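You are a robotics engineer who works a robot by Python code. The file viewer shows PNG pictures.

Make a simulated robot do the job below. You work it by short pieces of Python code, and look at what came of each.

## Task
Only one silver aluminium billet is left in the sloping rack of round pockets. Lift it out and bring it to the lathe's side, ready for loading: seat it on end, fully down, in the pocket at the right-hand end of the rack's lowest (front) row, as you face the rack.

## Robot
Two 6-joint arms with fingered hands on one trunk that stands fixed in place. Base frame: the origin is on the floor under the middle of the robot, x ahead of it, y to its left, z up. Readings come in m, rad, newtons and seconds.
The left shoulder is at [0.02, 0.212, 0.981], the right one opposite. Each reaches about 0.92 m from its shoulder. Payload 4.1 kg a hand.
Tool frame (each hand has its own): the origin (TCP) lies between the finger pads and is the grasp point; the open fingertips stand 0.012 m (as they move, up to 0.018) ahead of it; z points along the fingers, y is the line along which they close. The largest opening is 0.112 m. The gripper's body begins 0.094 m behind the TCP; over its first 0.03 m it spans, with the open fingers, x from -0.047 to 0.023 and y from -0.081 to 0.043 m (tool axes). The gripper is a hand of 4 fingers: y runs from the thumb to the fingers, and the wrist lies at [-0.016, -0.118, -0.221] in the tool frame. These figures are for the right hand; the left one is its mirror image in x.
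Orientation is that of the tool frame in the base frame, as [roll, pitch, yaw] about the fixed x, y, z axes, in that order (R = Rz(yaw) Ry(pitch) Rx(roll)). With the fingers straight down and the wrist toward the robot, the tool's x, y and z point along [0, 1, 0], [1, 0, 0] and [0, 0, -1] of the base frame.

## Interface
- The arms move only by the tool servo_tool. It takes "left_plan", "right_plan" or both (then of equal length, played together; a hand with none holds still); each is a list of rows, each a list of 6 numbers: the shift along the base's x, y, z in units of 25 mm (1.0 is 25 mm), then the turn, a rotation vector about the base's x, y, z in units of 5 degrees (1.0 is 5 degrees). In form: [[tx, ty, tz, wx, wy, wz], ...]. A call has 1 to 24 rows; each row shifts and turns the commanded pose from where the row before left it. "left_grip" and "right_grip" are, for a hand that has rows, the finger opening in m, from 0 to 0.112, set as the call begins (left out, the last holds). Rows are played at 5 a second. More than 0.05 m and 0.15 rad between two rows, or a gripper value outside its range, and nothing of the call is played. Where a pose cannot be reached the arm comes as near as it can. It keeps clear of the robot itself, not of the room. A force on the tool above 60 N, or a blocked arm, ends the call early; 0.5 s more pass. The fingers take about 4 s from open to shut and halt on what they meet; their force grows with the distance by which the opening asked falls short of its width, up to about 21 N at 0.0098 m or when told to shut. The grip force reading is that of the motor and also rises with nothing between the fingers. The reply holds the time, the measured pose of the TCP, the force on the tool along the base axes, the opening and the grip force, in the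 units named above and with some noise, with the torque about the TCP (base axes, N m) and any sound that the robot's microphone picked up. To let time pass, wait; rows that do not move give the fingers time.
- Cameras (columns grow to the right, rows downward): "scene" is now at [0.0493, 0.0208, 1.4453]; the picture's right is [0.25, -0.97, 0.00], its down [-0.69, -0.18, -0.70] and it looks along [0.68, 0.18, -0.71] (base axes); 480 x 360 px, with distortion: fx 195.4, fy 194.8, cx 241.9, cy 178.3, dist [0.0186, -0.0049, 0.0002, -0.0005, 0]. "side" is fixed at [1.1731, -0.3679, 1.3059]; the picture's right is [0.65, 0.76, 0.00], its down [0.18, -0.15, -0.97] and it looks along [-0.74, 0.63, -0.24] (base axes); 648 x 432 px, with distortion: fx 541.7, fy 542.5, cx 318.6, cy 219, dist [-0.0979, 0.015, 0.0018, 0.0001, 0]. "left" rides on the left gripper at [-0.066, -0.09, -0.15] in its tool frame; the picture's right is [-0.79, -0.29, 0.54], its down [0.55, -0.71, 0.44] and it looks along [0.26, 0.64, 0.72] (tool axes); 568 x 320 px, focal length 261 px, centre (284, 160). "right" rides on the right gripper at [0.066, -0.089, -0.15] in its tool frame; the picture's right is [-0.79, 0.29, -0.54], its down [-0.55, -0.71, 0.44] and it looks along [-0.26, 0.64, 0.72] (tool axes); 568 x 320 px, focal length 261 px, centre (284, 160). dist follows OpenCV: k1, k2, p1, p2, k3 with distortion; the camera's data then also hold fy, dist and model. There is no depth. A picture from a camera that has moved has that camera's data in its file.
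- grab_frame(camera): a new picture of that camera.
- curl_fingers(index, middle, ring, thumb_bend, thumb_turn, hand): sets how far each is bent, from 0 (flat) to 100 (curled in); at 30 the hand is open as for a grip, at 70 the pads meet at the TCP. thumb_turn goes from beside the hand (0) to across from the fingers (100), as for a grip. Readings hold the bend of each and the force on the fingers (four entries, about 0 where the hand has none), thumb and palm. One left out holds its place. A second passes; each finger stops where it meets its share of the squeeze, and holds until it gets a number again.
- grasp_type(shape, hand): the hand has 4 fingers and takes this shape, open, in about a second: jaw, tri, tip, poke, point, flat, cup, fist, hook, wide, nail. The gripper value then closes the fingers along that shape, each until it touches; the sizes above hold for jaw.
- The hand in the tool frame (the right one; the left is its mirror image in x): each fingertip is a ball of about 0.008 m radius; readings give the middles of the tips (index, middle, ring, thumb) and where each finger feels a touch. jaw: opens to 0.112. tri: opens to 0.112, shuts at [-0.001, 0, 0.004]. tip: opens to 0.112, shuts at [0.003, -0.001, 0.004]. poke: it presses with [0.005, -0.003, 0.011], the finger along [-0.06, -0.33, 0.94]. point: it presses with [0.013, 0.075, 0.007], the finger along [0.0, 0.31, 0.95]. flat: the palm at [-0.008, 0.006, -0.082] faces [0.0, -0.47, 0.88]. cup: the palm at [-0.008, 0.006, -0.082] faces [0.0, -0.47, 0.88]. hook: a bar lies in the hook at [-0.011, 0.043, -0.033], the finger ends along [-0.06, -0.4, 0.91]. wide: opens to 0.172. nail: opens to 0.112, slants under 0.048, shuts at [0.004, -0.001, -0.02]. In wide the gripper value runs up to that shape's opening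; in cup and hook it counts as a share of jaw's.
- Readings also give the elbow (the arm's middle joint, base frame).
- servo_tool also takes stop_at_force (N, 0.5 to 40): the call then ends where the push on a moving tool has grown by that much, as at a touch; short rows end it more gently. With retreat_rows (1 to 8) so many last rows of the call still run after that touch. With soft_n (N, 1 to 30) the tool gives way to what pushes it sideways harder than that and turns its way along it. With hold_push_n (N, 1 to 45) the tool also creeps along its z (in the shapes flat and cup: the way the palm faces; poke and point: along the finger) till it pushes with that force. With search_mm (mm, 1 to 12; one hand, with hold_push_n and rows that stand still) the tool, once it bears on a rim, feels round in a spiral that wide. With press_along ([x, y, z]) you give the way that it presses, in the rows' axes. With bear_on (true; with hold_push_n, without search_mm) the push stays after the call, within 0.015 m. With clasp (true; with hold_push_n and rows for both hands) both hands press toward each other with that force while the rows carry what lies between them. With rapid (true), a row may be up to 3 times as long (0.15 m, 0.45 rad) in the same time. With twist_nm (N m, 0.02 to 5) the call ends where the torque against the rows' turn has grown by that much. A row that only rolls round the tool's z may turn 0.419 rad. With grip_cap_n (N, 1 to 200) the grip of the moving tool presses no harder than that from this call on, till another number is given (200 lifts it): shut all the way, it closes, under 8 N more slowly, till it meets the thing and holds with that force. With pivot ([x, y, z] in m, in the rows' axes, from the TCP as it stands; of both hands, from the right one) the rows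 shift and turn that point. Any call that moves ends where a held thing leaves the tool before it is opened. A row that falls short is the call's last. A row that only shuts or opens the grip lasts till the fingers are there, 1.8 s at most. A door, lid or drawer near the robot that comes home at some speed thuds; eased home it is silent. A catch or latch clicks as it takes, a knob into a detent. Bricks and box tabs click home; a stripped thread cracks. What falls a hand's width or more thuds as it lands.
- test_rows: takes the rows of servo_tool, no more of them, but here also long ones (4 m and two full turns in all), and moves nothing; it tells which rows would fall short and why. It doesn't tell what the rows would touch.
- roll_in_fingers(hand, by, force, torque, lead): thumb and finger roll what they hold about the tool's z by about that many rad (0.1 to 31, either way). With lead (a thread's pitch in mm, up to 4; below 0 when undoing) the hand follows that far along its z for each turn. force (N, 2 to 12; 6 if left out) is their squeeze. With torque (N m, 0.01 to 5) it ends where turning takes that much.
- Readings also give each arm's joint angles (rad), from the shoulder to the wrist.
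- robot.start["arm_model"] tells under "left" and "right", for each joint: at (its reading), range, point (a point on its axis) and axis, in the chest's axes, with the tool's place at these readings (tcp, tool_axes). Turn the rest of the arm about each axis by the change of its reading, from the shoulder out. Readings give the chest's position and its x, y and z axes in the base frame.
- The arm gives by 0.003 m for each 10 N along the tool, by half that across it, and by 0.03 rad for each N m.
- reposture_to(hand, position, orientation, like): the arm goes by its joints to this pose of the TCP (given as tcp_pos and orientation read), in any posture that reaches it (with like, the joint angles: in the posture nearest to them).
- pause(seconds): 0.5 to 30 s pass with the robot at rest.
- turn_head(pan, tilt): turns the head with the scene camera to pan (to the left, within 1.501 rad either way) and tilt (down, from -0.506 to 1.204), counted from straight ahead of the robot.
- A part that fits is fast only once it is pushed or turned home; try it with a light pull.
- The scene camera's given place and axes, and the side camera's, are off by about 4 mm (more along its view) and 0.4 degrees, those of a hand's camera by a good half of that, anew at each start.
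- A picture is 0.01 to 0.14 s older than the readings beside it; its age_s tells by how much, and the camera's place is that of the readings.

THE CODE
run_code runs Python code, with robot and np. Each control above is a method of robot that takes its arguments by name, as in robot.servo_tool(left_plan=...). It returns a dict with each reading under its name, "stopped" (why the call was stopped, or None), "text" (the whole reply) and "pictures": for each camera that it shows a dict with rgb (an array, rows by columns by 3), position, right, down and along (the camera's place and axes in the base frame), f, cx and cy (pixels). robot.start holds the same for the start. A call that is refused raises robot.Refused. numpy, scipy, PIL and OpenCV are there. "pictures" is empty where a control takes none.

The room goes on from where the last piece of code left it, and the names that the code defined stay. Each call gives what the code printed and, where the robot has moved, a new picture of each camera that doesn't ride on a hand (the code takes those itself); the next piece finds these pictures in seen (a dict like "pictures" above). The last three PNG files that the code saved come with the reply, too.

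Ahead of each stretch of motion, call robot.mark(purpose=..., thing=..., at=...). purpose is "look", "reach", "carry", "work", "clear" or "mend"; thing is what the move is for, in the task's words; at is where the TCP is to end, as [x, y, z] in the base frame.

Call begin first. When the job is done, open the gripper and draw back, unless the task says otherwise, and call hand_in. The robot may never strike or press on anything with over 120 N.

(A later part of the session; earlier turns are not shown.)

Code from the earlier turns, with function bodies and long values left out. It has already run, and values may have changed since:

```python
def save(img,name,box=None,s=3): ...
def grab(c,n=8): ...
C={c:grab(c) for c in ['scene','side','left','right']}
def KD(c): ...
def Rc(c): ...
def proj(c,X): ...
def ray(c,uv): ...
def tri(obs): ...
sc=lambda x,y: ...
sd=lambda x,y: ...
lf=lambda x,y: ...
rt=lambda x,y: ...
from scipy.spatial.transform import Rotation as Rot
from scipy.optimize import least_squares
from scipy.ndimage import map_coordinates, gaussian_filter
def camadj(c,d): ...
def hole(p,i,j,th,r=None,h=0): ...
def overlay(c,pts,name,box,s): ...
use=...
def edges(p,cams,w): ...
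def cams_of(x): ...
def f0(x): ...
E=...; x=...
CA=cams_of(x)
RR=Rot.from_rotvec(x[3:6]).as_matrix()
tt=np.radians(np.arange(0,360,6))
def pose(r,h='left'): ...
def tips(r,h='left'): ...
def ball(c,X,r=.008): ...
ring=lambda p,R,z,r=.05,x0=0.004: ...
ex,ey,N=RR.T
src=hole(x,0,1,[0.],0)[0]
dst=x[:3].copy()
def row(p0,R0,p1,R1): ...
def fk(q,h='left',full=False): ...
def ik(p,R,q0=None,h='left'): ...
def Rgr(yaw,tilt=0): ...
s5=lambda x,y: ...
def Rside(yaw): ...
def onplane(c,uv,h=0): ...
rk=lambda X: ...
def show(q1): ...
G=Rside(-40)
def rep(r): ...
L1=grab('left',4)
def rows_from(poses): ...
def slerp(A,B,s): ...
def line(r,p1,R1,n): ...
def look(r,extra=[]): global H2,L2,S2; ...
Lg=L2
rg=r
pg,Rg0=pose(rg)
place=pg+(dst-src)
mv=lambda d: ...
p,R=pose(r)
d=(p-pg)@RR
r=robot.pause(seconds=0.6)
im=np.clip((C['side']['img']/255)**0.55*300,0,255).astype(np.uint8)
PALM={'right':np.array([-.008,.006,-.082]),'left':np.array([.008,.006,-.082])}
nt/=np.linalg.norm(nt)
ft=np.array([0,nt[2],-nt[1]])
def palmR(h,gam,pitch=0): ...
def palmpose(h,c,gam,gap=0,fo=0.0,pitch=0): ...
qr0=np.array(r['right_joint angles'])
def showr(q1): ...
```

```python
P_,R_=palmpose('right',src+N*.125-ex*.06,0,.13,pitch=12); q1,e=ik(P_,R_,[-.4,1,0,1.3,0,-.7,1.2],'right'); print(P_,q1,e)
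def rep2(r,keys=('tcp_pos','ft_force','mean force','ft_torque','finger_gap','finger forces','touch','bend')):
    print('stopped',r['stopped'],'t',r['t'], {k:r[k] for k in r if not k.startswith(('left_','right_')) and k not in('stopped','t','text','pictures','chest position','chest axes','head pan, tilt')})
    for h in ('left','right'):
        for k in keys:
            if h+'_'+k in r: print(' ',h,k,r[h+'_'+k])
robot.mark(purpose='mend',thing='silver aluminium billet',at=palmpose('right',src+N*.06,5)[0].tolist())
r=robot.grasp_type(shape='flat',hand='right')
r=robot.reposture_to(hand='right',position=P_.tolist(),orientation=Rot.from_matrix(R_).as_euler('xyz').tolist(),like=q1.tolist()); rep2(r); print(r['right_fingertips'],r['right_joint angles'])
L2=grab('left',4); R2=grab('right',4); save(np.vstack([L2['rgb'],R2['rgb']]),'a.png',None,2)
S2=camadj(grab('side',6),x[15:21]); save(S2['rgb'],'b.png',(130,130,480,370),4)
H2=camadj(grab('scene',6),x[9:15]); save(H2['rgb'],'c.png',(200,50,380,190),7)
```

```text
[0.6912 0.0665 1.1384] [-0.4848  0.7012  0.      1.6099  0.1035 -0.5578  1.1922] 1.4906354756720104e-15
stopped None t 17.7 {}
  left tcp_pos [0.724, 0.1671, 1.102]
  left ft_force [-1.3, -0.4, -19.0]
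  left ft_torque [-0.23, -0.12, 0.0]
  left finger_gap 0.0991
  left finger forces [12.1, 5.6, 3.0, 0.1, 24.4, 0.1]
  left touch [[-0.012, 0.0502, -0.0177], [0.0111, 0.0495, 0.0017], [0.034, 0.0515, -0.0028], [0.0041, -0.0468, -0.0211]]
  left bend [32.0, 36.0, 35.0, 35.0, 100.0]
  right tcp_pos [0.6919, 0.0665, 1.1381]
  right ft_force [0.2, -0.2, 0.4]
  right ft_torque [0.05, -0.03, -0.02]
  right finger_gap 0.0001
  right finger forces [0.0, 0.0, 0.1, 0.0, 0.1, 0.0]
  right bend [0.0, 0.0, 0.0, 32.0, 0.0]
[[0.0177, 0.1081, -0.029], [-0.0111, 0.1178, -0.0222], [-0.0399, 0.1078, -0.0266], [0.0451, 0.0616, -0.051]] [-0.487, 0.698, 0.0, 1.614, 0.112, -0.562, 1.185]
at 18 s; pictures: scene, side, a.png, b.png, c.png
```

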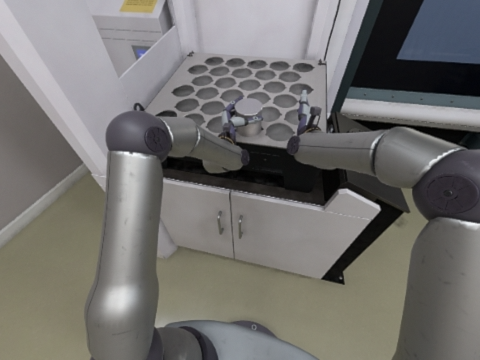

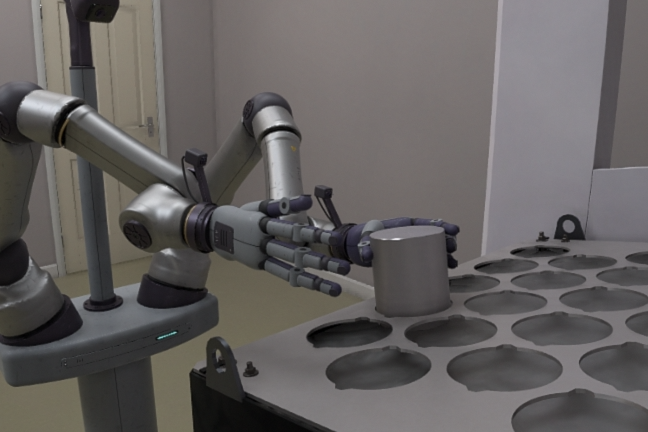

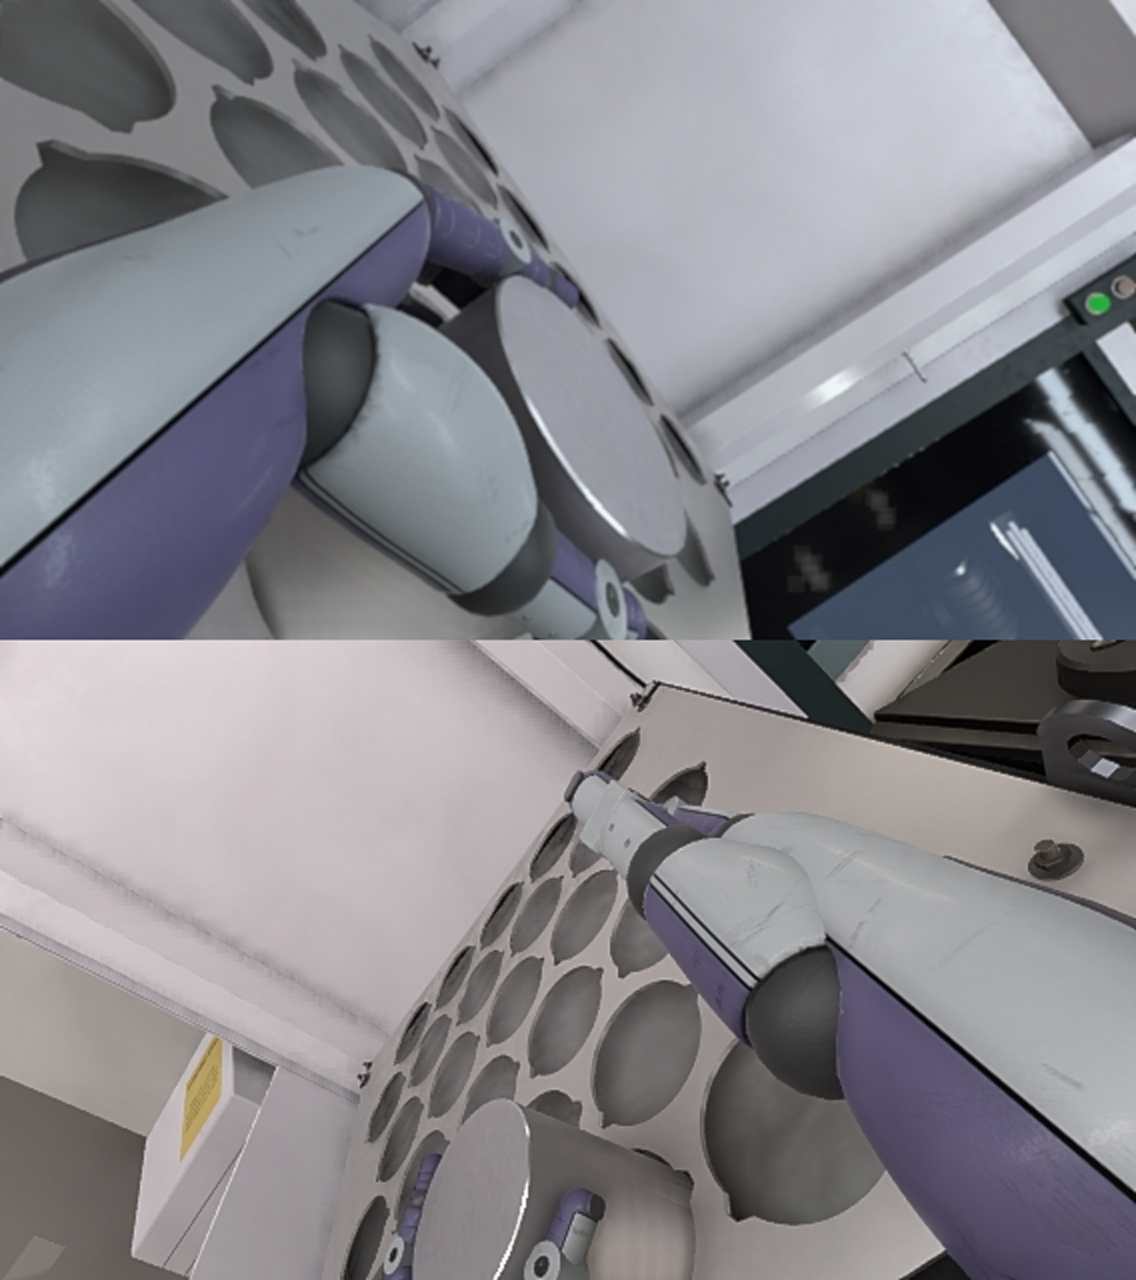

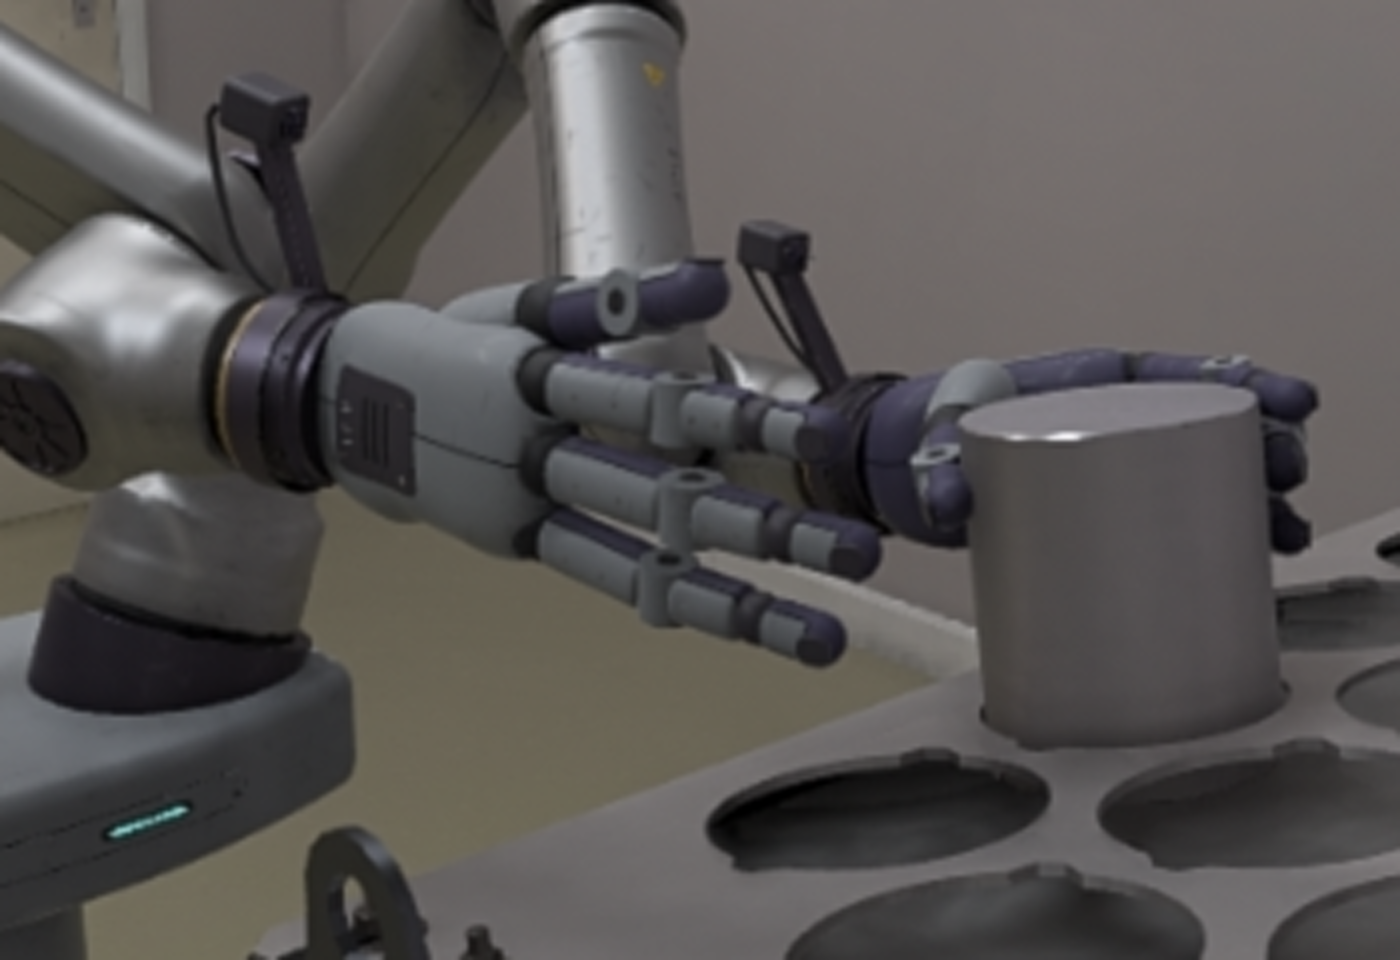

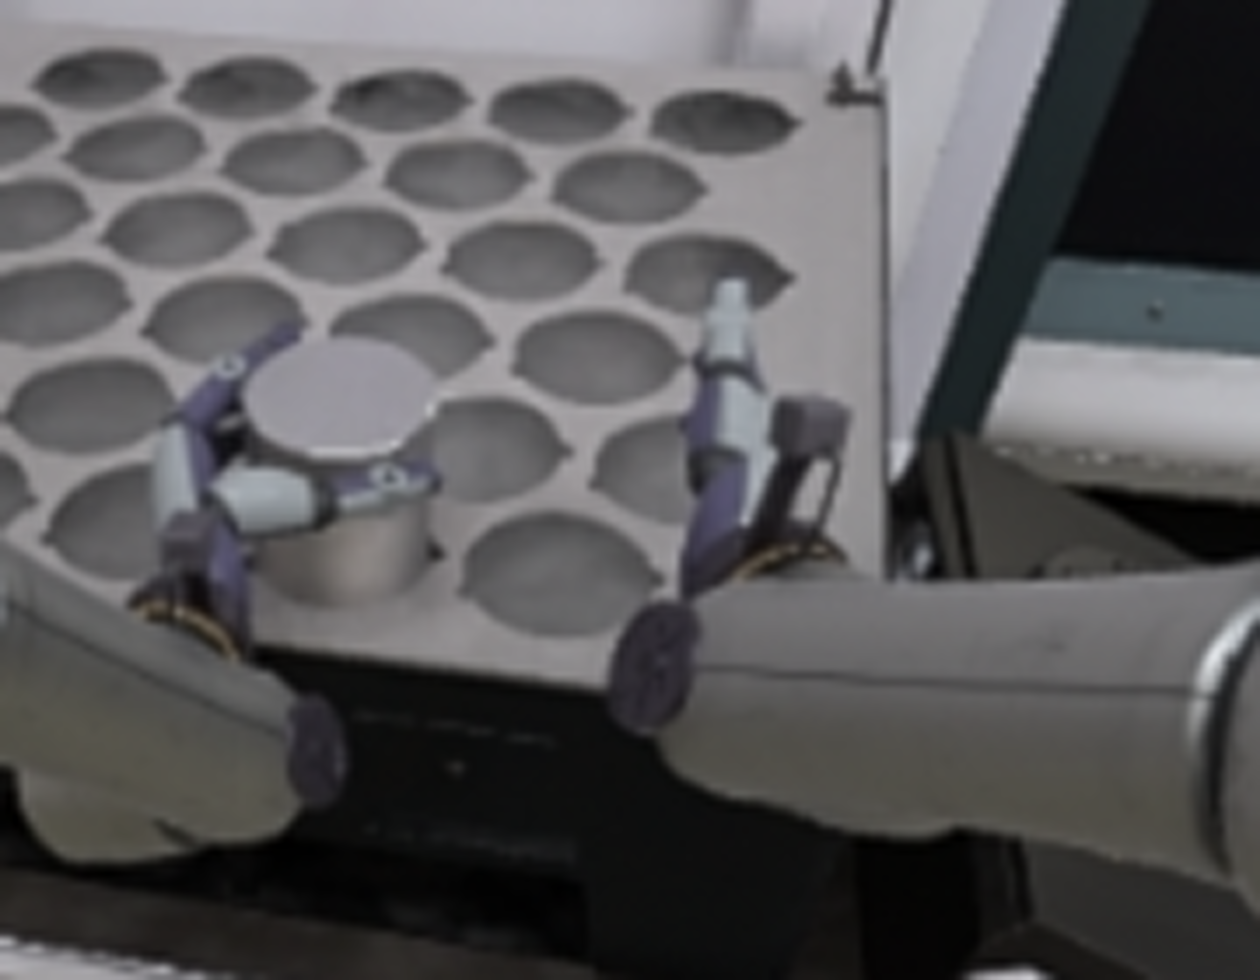

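```python
s4=lambda u,v:(130+(u+.5)/4-.5,130+(v+.5)/4-.5)
h7=lambda u,v:(200+(u+.5)/7-.5,50+(v+.5)/7-.5)
pr,Rr=pose(r,'right'); pl_,Rl=pose(r)
def palmc(X,h='right'):
    p,R=pose(r,h); t=(X-p)@R; d=t-PALM[h]; return 'tool',t,'f,n',round(float(d@ft),4),round(float(d@nt),4)
for nm,obs in {'thumb MCP':[(S2,s4(535,310)),(R2,rt(672,868)),(H2,h7(728,378))],'thumb ball':[(R2,rt(822,1020)),(H2,h7(716,468))],'idx MCP':[(S2,s4(535,380)),(R2,rt(745,845))],'thumb tip':[(S2,s4(703,288)),(R2,rt(590,792))]}.items():
    X,e=tri(obs); print(nm,palmc(X),e)
for t_ in tips(r,'right'): print(palmc(t_))
X,e=tri([(H2,h7(328,750)),(S2,(250+83.5/4-.5,150+310.5/4-.5))]); f=fk(r['left_joint angles'],'left',True); print(X,e,f[2][5],f[3][5],(X-f[2][5])@f[3][5], f[2][4])
def cap(q,h):
    f=fk(q,h,True); a=f[3][5]*(-1 if h=='left' else 1); return f[2][5]+a*.115
def leftpose(c,yaw,cz=-.024,cy=0.):
    R=Rside(yaw); return c-R[:,2]*cz-R[:,1]*cy,R
for yaw,gam in [(-62,0),(-70,10),(-75,10),(-75,15),(-80,10),(-70,20)]:
    WL=[(pl_,Rl)];WR=[(pr,Rr)];o=[]
    for c,hh in [(src,0),(src,.04),(dst,.04),(dst,0)]:
        a=leftpose(c+N*(.067+hh),yaw); b=palmpose('right',c+N*(.063+hh),gam,fo=.01); WL.append(a);WR.append(b)
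        qa,_=ik(*a,r['left_joint angles']); qb,_=ik(*b,r['right_joint angles'],'right'); o.append((cap(qa,'left')-cap(qb,'right')).round(3))
    print(yaw,gam,o); print('   ',robot.test_rows(left_plan=rows_from(WL),right_plan=rows_from(WR))['text'].split('left fingertips')[0])
```

```text
thumb MCP ('tool', array([ 0.03 ,  0.008, -0.088]), 'f,n', -0.001, -0.0062) [array([ 1.1, -0.5]), array([-5.9, -3.1]), array([0.3, 1.3])]
thumb ball ('tool', array([ 0.0168, -0.0412, -0.1141]), 'f,n', -0.0567, -0.006) [array([-12.8,   1.4]), array([0.8, 0.8])]
idx MCP ('tool', array([ 0.0128,  0.0276, -0.0932]), 'f,n', 0.0138, -0.02) [array([-1. ,  0.9]), array([-3.3,  0.3])]
thumb tip ('tool', array([ 0.0469,  0.0662, -0.0526]), 'f,n', 0.0669, -0.0025) [array([-0.8,  1.9]), array([-3.1, -0.8])]
('tool', array([ 0.0177,  0.1081, -0.029 ]), 'f,n', 0.115, -0.0014)
('tool', array([-0.0111,  0.1178, -0.0222]), 'f,n', 0.1268, 0.0001)
('tool', array([-0.0399,  0.1078, -0.0266]), 'f,n', 0.1159, 0.0009)
('tool', array([ 0.0451,  0.0616, -0.051 ]), 'f,n', 0.0636, 0.0012)
[0.4778 0.1193 1.0843] [array([-0.3, -0.4]), array([-0.6,  0.5])] [0.4834 0.2122 1.0447] [ 0.0966  0.9111 -0.4008] -0.10107664640520722 [0.3624 0.2266 1.2044]
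-62 0 [array([-0.01 ,  0.037, -0.053]), array([-0.01 ,  0.039, -0.061]), array([-0.012,  0.032, -0.013]), array([-0.012,  0.032, -0.011])]
    every row is in reach

-70 10 [array([-0.01 ,  0.101, -0.041]), array([-0.009,  0.102, -0.047]), array([-0.015,  0.099, -0.004]), array([-0.015,  0.099, -0.003])]
    every row is in reach

-75 10 [array([-0.002,  0.124, -0.052]), array([-0.   ,  0.125, -0.059]), array([-0.008,  0.12 , -0.017]), array([-0.009,  0.12 , -0.015])]
    every row is in reach

-75 15 [array([-0.01 ,  0.142, -0.036]), array([-0.008,  0.143, -0.04 ]), array([-0.017,  0.14 , -0.002]), array([-0.017,  0.139, -0.002])]
    every row is in reach

-80 10 [array([ 0.009,  0.147, -0.063]), array([ 0.012,  0.149, -0.07 ]), array([ 0.002,  0.142, -0.03 ]), array([ 0.   ,  0.141, -0.027])]
    every row is in reach

-70 20 [array([-0.029,  0.138, -0.007]), array([-0.028,  0.139, -0.009]), array([-0.037,  0.14 ,  0.026]), array([-0.035,  0.139,  0.024])]
    every row is in reach
at 18 s; pictures: scene, side
```

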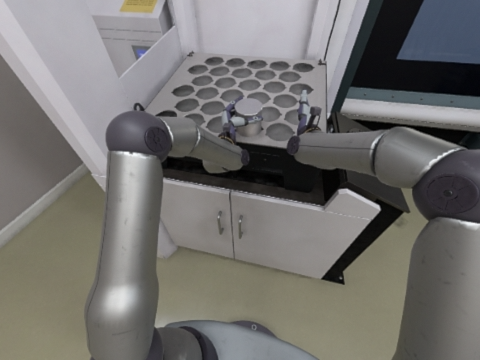

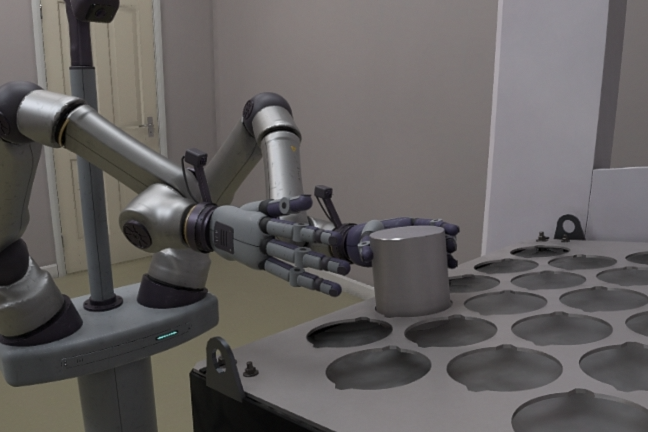

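```python
def fit_top(cams,c0,n0,fit_n=False,w=4,iters=3,thr=2.0,rad=.0497):
    th=np.radians(np.arange(0,360,4)); v=np.zeros(5)
    def circ(v,th,r=rad):
        n=n0+v[3]*ex+v[4]*ey; n=n/np.linalg.norm(n); a=np.cross(ey,n);a/=np.linalg.norm(a);b=np.cross(n,a)
        return c0+v[:3]+r*(np.outer(np.cos(th),a)+np.outer(np.sin(th),b))
    for it in range(iters):
        obs=[]; ww=max(1.5,w/(it+1))
        for c in cams:
            g=gaussian_filter(c['img'],(.6,.6,0)); H,W=g.shape[:2]
            uv=proj(c,circ(v,th)); t=proj(c,circ(v,th+.01))-uv; nn=np.c_[t[:,1],-t[:,0]]; nn/=np.linalg.norm(nn,axis=1)[:,None]
            nn*=np.sign(((uv-uv.mean(0))*nn).sum(1))[:,None]
            ss=np.arange(-ww,ww+.01,.1); e=[]
            sig_=g[...,2]+1.0*(g[...,2]-g[...,1])
            for k in range(len(th)):
                if not(3<uv[k,0]<W-4 and 3<uv[k,1]<H-4): continue
                q=uv[k]+ss[:,None]*nn[k]; val=map_coordinates(sig_,[q[:,1],q[:,0]],order=3,prefilter=False); d=-np.gradient(val)*10; m=d.argmax()
                if d[m]>thr and 0<m<len(ss)-1: e.append((th[k],*q[m],*nn[k]))
            obs.append(np.array(e))
        f=lambda v:np.r_[np.concatenate([((proj(c,circ(v,e[:,0]))-e[:,1:3])*e[:,3:5]).sum(1)/.4 for c,e in zip(cams,obs)]),v[3:]*(1 if fit_n else 1e4)]
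        s=least_squares(f,v,loss='soft_l1',x_scale=.01); v=s.x
    n=n0+v[3]*ex+v[4]*ey
    return c0+v[:3],n/np.linalg.norm(n),circ(v,th),np.median(abs(s.fun))*.4
top0=src+N*.1
a=fit_top([CA['side'],CA['scene']],top0,N,True,2); print('fixed cams',(a[0]-top0)@RR,a[1]@RR,a[3]); top_ref=a[0]
a=fit_top([Lg],top0-G[:,2]*.003-N*.002,N,False,5); print('left',(a[0]-top0)@RR,(a[0]-pg)@Rg0,a[3]); offL=a[0]-top0; overlay(Lg,[a[2]],'a.png',(200,80,420,320),4)
a=fit_top([R2],top0,N,False,6); print('right',(a[0]-top0)@RR,a[3]); offR=a[0]-top0; overlay(R2,[a[2]]+[hole(x,i,j,tt) for i in range(3) for j in range(2)],'b.png',(150,80,500,320),4)
for uv in [(515,243),(498,204),(470,160)]:
    d=ray(Lg,lf(*uv))[0]@Rg0; o=(Lg['position']-pg)@Rg0; print('PIP',o+d*(-.022-o[0])/d[0])
```

```text
fixed cams [-0.0003 -0.0003  0.0002] [-0.0011 -0.0087  1.    ] 0.2061626123959533
left [-0.0071  0.0021 -0.0016] [-0.0307 -0.0004 -0.0138] 0.4214907453766059
right [-0.0072 -0.0055 -0.0022] 0.11376361456032875
PIP [-0.022   0.0452 -0.0482]
PIP [-0.022   0.0652 -0.0506]
PIP [-0.022   0.0819 -0.061 ]
at 18 s; pictures: a.png, b.png
```

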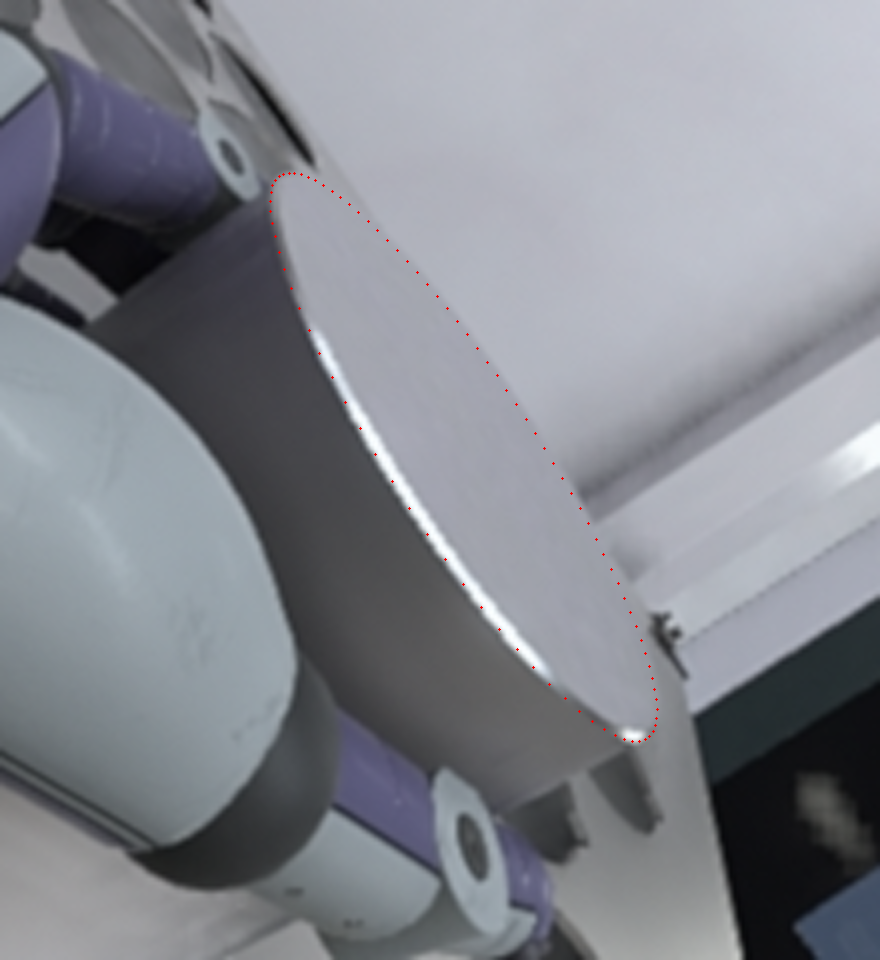

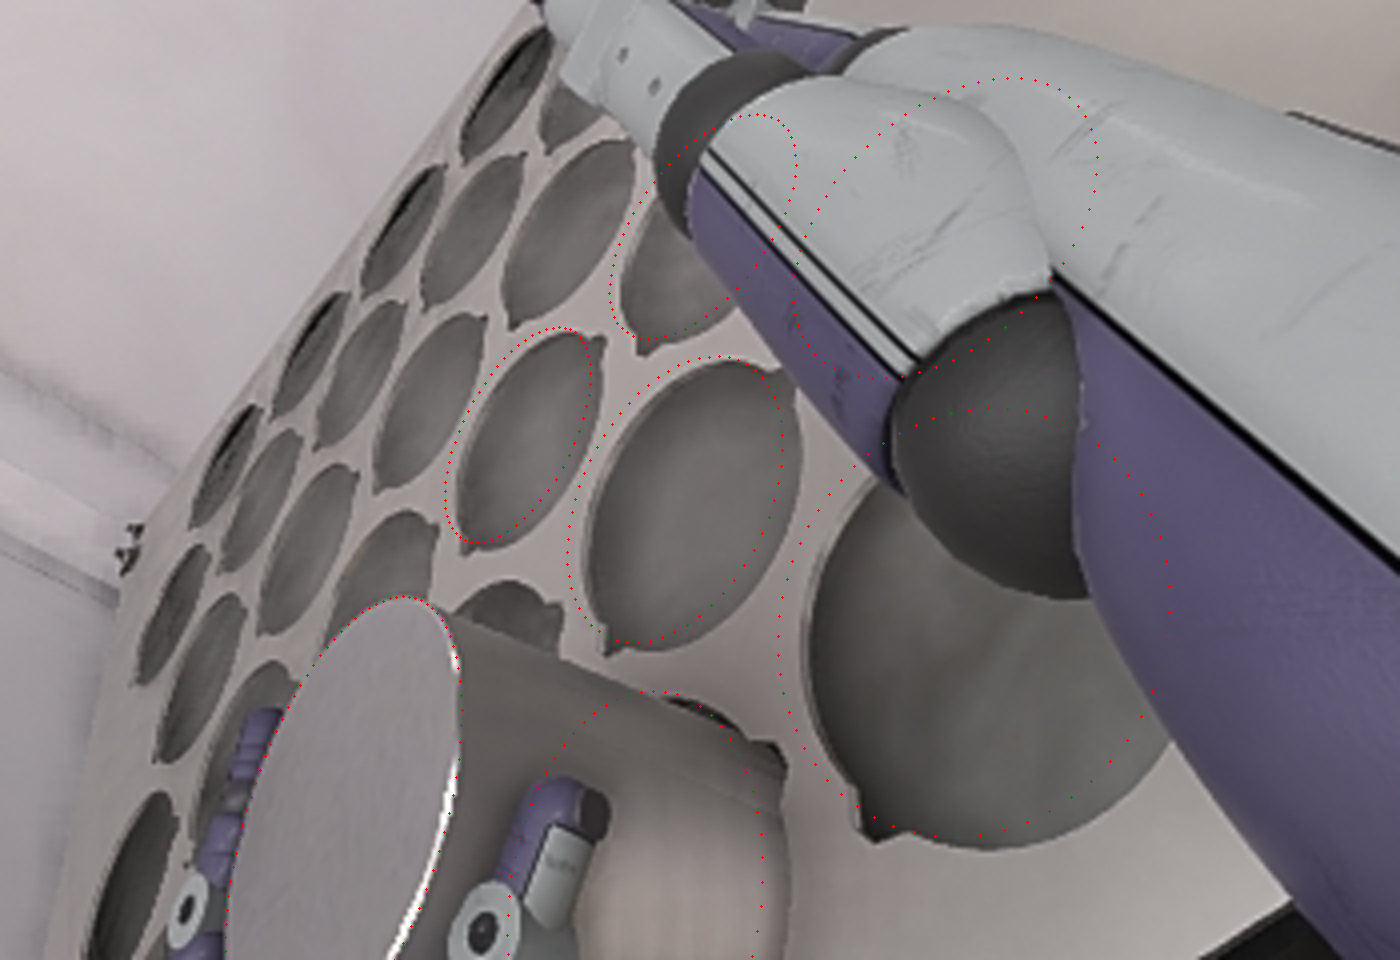

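```python
x_old=x.copy(); src_old=src.copy()
C['R2']=R2; C['L1']=L1; C['Lg']=Lg
names=['scene','side','left','right','R2','L1','Lg']
use['R2']=[(1,1),(2,1),(2,2),(3,2),(3,3),(4,2),(4,1),(2,3),(0,0)]
use['L1']=[(1,2),(1,3),(2,2),(2,1),(2,3),(3,3),(3,2),(1,1)]
use['Lg']=[(1,3),(2,2),(2,3),(0,2)]
sig=np.concatenate([np.r_[[s*.004]*3,[s*.007]*3] for s in (1,1,.6,.6,.6,.6,.6)])
x=np.r_[x_old,-offR*.8,0,0,0,-offL*.7,0,0,0,-offL*.7,0,0,0]
def f1(x):
    cs=cams_of(x); r=[]
    for k,n in enumerate(names):
        e=E[E[:,0]==k]; r.append(((proj(cs[n],hole(x,e[:,1],e[:,2],e[:,3]))-e[:,4:6])*e[:,6:8]).sum(1)/0.6)
    return np.r_[np.concatenate(r),x[9:]/sig]
for w in (4,3,2,1.5):
    E=edges(x,cams_of(x),w); s=least_squares(f1,x,loss='soft_l1',x_scale=0.01); x=s.x; print(len(E),np.median(abs(s.fun))*.6,np.round(x[:9],4))
print(x[9:].reshape(-1,6)); CA=cams_of(x)
RR=Rot.from_rotvec(x[3:6]).as_matrix(); ex,ey,N=RR.T; print(Rot.from_rotvec(x[3:6]).as_euler('ZYX',degrees=True))
src=hole(x,0,1,[0.],0)[0]; dst=x[:3].copy(); print(src,dst)
a=fit_top([CA['side'],CA['scene']],src+N*.1,N,True,2); print('fixed cams',(a[0]-src)@RR,a[1]@RR,a[3]); top_ref=a[0]
pts=[hole(x,i,j,tt) for i in range(4) for j in range(4)]
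overlay(CA['R2'],pts+[a[2]],'a.png',(150,80,500,320),4); overlay(CA['L1'],pts+[a[2]],'b.png',(150,80,500,320),4)
```

```text
2876 0.17878721643561798 [ 0.735   0.0494  1.0184  0.0031 -0.1706  0.0324  0.1234  0.1035  0.0523]
2840 0.1886194072652498 [ 0.7349  0.0493  1.0185  0.0031 -0.1705  0.0327  0.1233  0.1035  0.0523]
2783 0.17699679639166985 [ 0.7355  0.0495  1.0179  0.0031 -0.1716  0.0323  0.1235  0.1036  0.0523]
2732 0.15717367107571642 [ 0.7365  0.0498  1.017   0.0026 -0.1732  0.0316  0.1236  0.1035  0.0523]
[[ 0.0001 -0.0024 -0.0059 -0.0015  0.0058  0.0027]
 [ 0.0009  0.0007  0.      0.0004 -0.0006  0.0028]
 [-0.0034  0.0002 -0.0017 -0.0035  0.0028  0.0021]
 [-0.0038 -0.0001  0.0009  0.0012 -0.0014  0.0018]
 [ 0.0013  0.0041  0.0027  0.0029  0.003  -0.0027]
 [ 0.0012 -0.0009  0.0001 -0.0018 -0.0016 -0.0022]
 [ 0.0016 -0.0009 -0.0001  0.0022  0.0013 -0.0022]]
[ 1.8159 -9.9229 -0.0091]
[0.7326 0.1733 1.017 ] [0.7365 0.0498 1.017 ]
fixed cams [-0.0002 -0.0003  0.1004] [-0.0012 -0.009   1.    ] 0.2095825005980605
at 18 s; pictures: a.png, b.png
```

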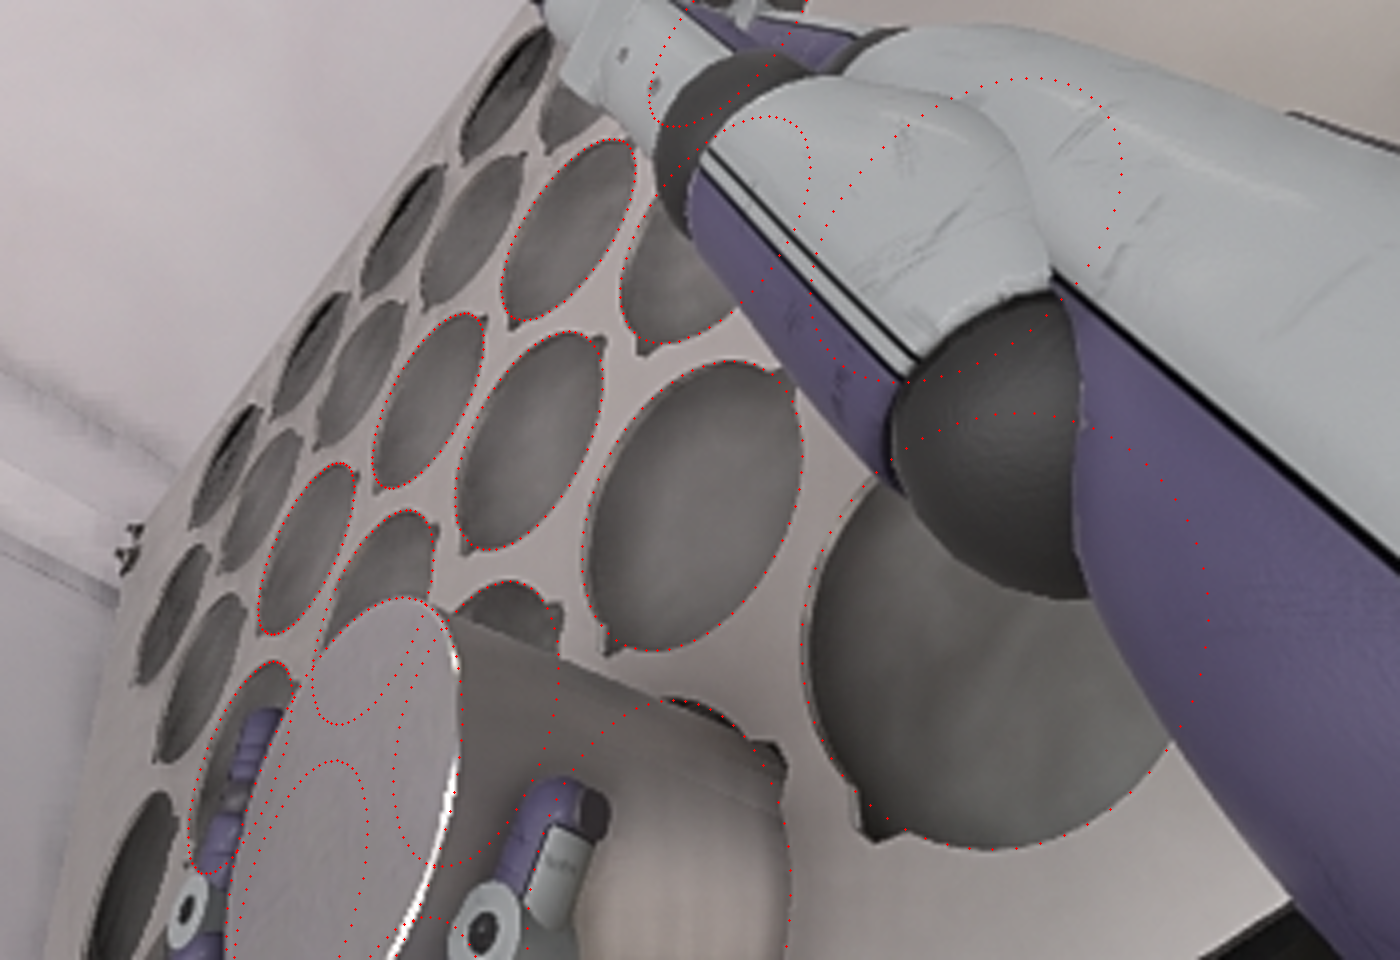

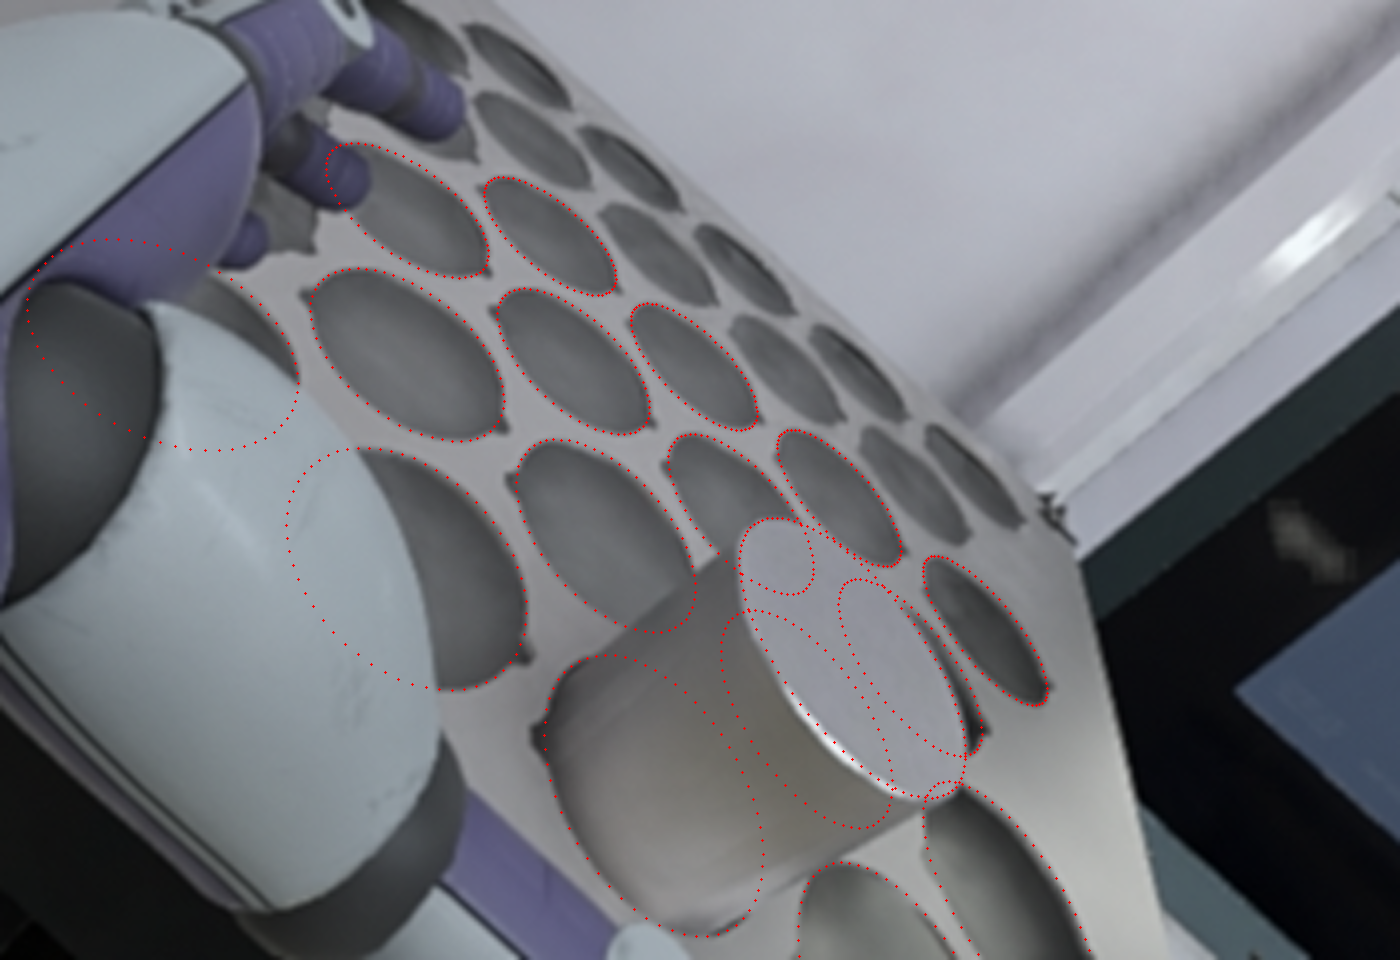

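```python
srcL=src+np.array([-.002,.001,0]); srcR=src+np.array([-.003,-.004,-.001])
sm=lambda s:(lambda t:3*t*t-2*t**3)(float(np.clip(s,0,1)))
cmdL=(pg+N*.02,Rg0); cmdR=pose(r,'right')
YAW,GAM=-77,13
def rpose(c,gap):
    R=palmR('right',GAM); f=R@ft
    R=Rot.from_rotvec(f*np.radians(1.5)).as_matrix()@R
    pp=c-palmR('right',GAM)@nt*(.05+gap)-f*.001
    return pp-R@PALM['right'],R
endR=rpose(srcR+N*.077,.005); print('right palm normal in rack frame',(endR[1]@nt)@RR)
n=14; WL=[cmdL];WR=[cmdR]
st=leftpose(srcL+N*.0885,-40,-.012,0.0); d0=cmdL[0]-st[0]; print(d0)
for k in range(1,n+1):
    a=sm((k-3)/10); b=sm((k-6)/8); h_=sm(k/8)
    p_,R_=leftpose(srcL+N*(.0885+(.067-.0885)*h_),-40+(YAW+40)*a,-.012-.013*b,-.001*b)
    WL.append((p_+d0*(1-a),slerp(R_,cmdL[1]@st[1].T@R_,1-a)))
    s_=sm(k/n); WR.append((cmdR[0]+(endR[0]-cmdR[0])*s_,slerp(cmdR[1],endR[1],sm(k/(n-3)))))
t_=robot.test_rows(left_plan=rows_from(WL),right_plan=rows_from(WR))['text']; print(t_); assert 'every row' in t_
robot.mark(purpose='mend',thing='silver aluminium billet',at=WL[-1][0].tolist())
r=robot.servo_tool(left_plan=rows_from(WL),right_plan=rows_from(WR),left_grip=.138); rep2(r); cmdL=WL[-1];cmdR=WR[-1]
print((pose(r)[0]-cmdL[0])@RR,(pose(r,'right')[0]-cmdR[0])@RR)
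for t in tips(r): print(palmc(t))
def look2(extra=[],sb=(230,150,510,380)):
    global L2,R2,S2,H2
    L2=grab('left',4); R2=grab('right',4); save(np.vstack([L2['rgb'],R2['rgb']]),'a.png',None,2)
    S2=camadj(grab('side',6),x[15:21]); overlay(S2,extra,'b.png',sb,4)
    H2=camadj(grab('scene',6),x[9:15]); overlay(H2,extra,'c.png',(190,65,340,185),8)
look2([hole(x,0,1,tt,0.05,0.1)])
```

```text
right palm normal in rack frame [-0.2249  0.974   0.0262]
[-0.0008 -0.0004  0.0003]
every row is in reach
left fingertips at the last pose, as now bent (base frame): [[0.784, 0.162, 1.106], [0.782, 0.161, 1.083], [0.786, 0.165, 1.061], [0.677, 0.133, 1.066]]
right fingertips at the last pose, as now bent (base frame): [[0.834, 0.143, 1.138], [0.85, 0.148, 1.112], [0.844, 0.147, 1.083], [0.781, 0.131, 1.157]]
stopped None t 21.4 {"left joints allow a turn about the tool's z of": [1.222, -0.698], "right joints allow a turn about the tool's z of": [0.524, -0.873]}
  left tcp_pos [0.7272, 0.1494, 1.0844]
  left ft_force [0.0, -0.8, -0.2]
  left ft_torque [-0.02, -0.03, -0.03]
  left finger_gap 0.1386
  left finger forces [0.0, 0.0, 0.0, 0.0, 0.0, 0.1]
  left bend [24.0, 24.0, 22.0, 0.0, 100.0]
  right tcp_pos [0.7384, 0.1965, 1.1056]
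  right ft_force [0.7, -0.3, -0.4]
  right ft_torque [0.04, 0.01, -0.01]
  right finger_gap 0.0001
  right finger forces [0.1, 0.0, 0.0, 0.0, 0.1, 0.0]
  right bend [0.0, 0.0, 0.0, 32.0, 0.0]
[ 0.0009 -0.0006  0.0001] [-0.002   0.0002 -0.0003]
('tool', array([-0.0052,  0.0619, -0.0104]), 'f,n', 0.083, 0.0368)
('tool', array([-0.0283,  0.0622, -0.0089]), 'f,n', 0.0841, 0.038)
('tool', array([-0.0526,  0.0612, -0.0069]), 'f,n', 0.084, 0.0403)
('tool', array([-0.0173, -0.0729, -0.0816]), 'f,n', -0.0694, 0.0375)
at 21 s; pictures: scene, side, a.png, b.png, c.png
```

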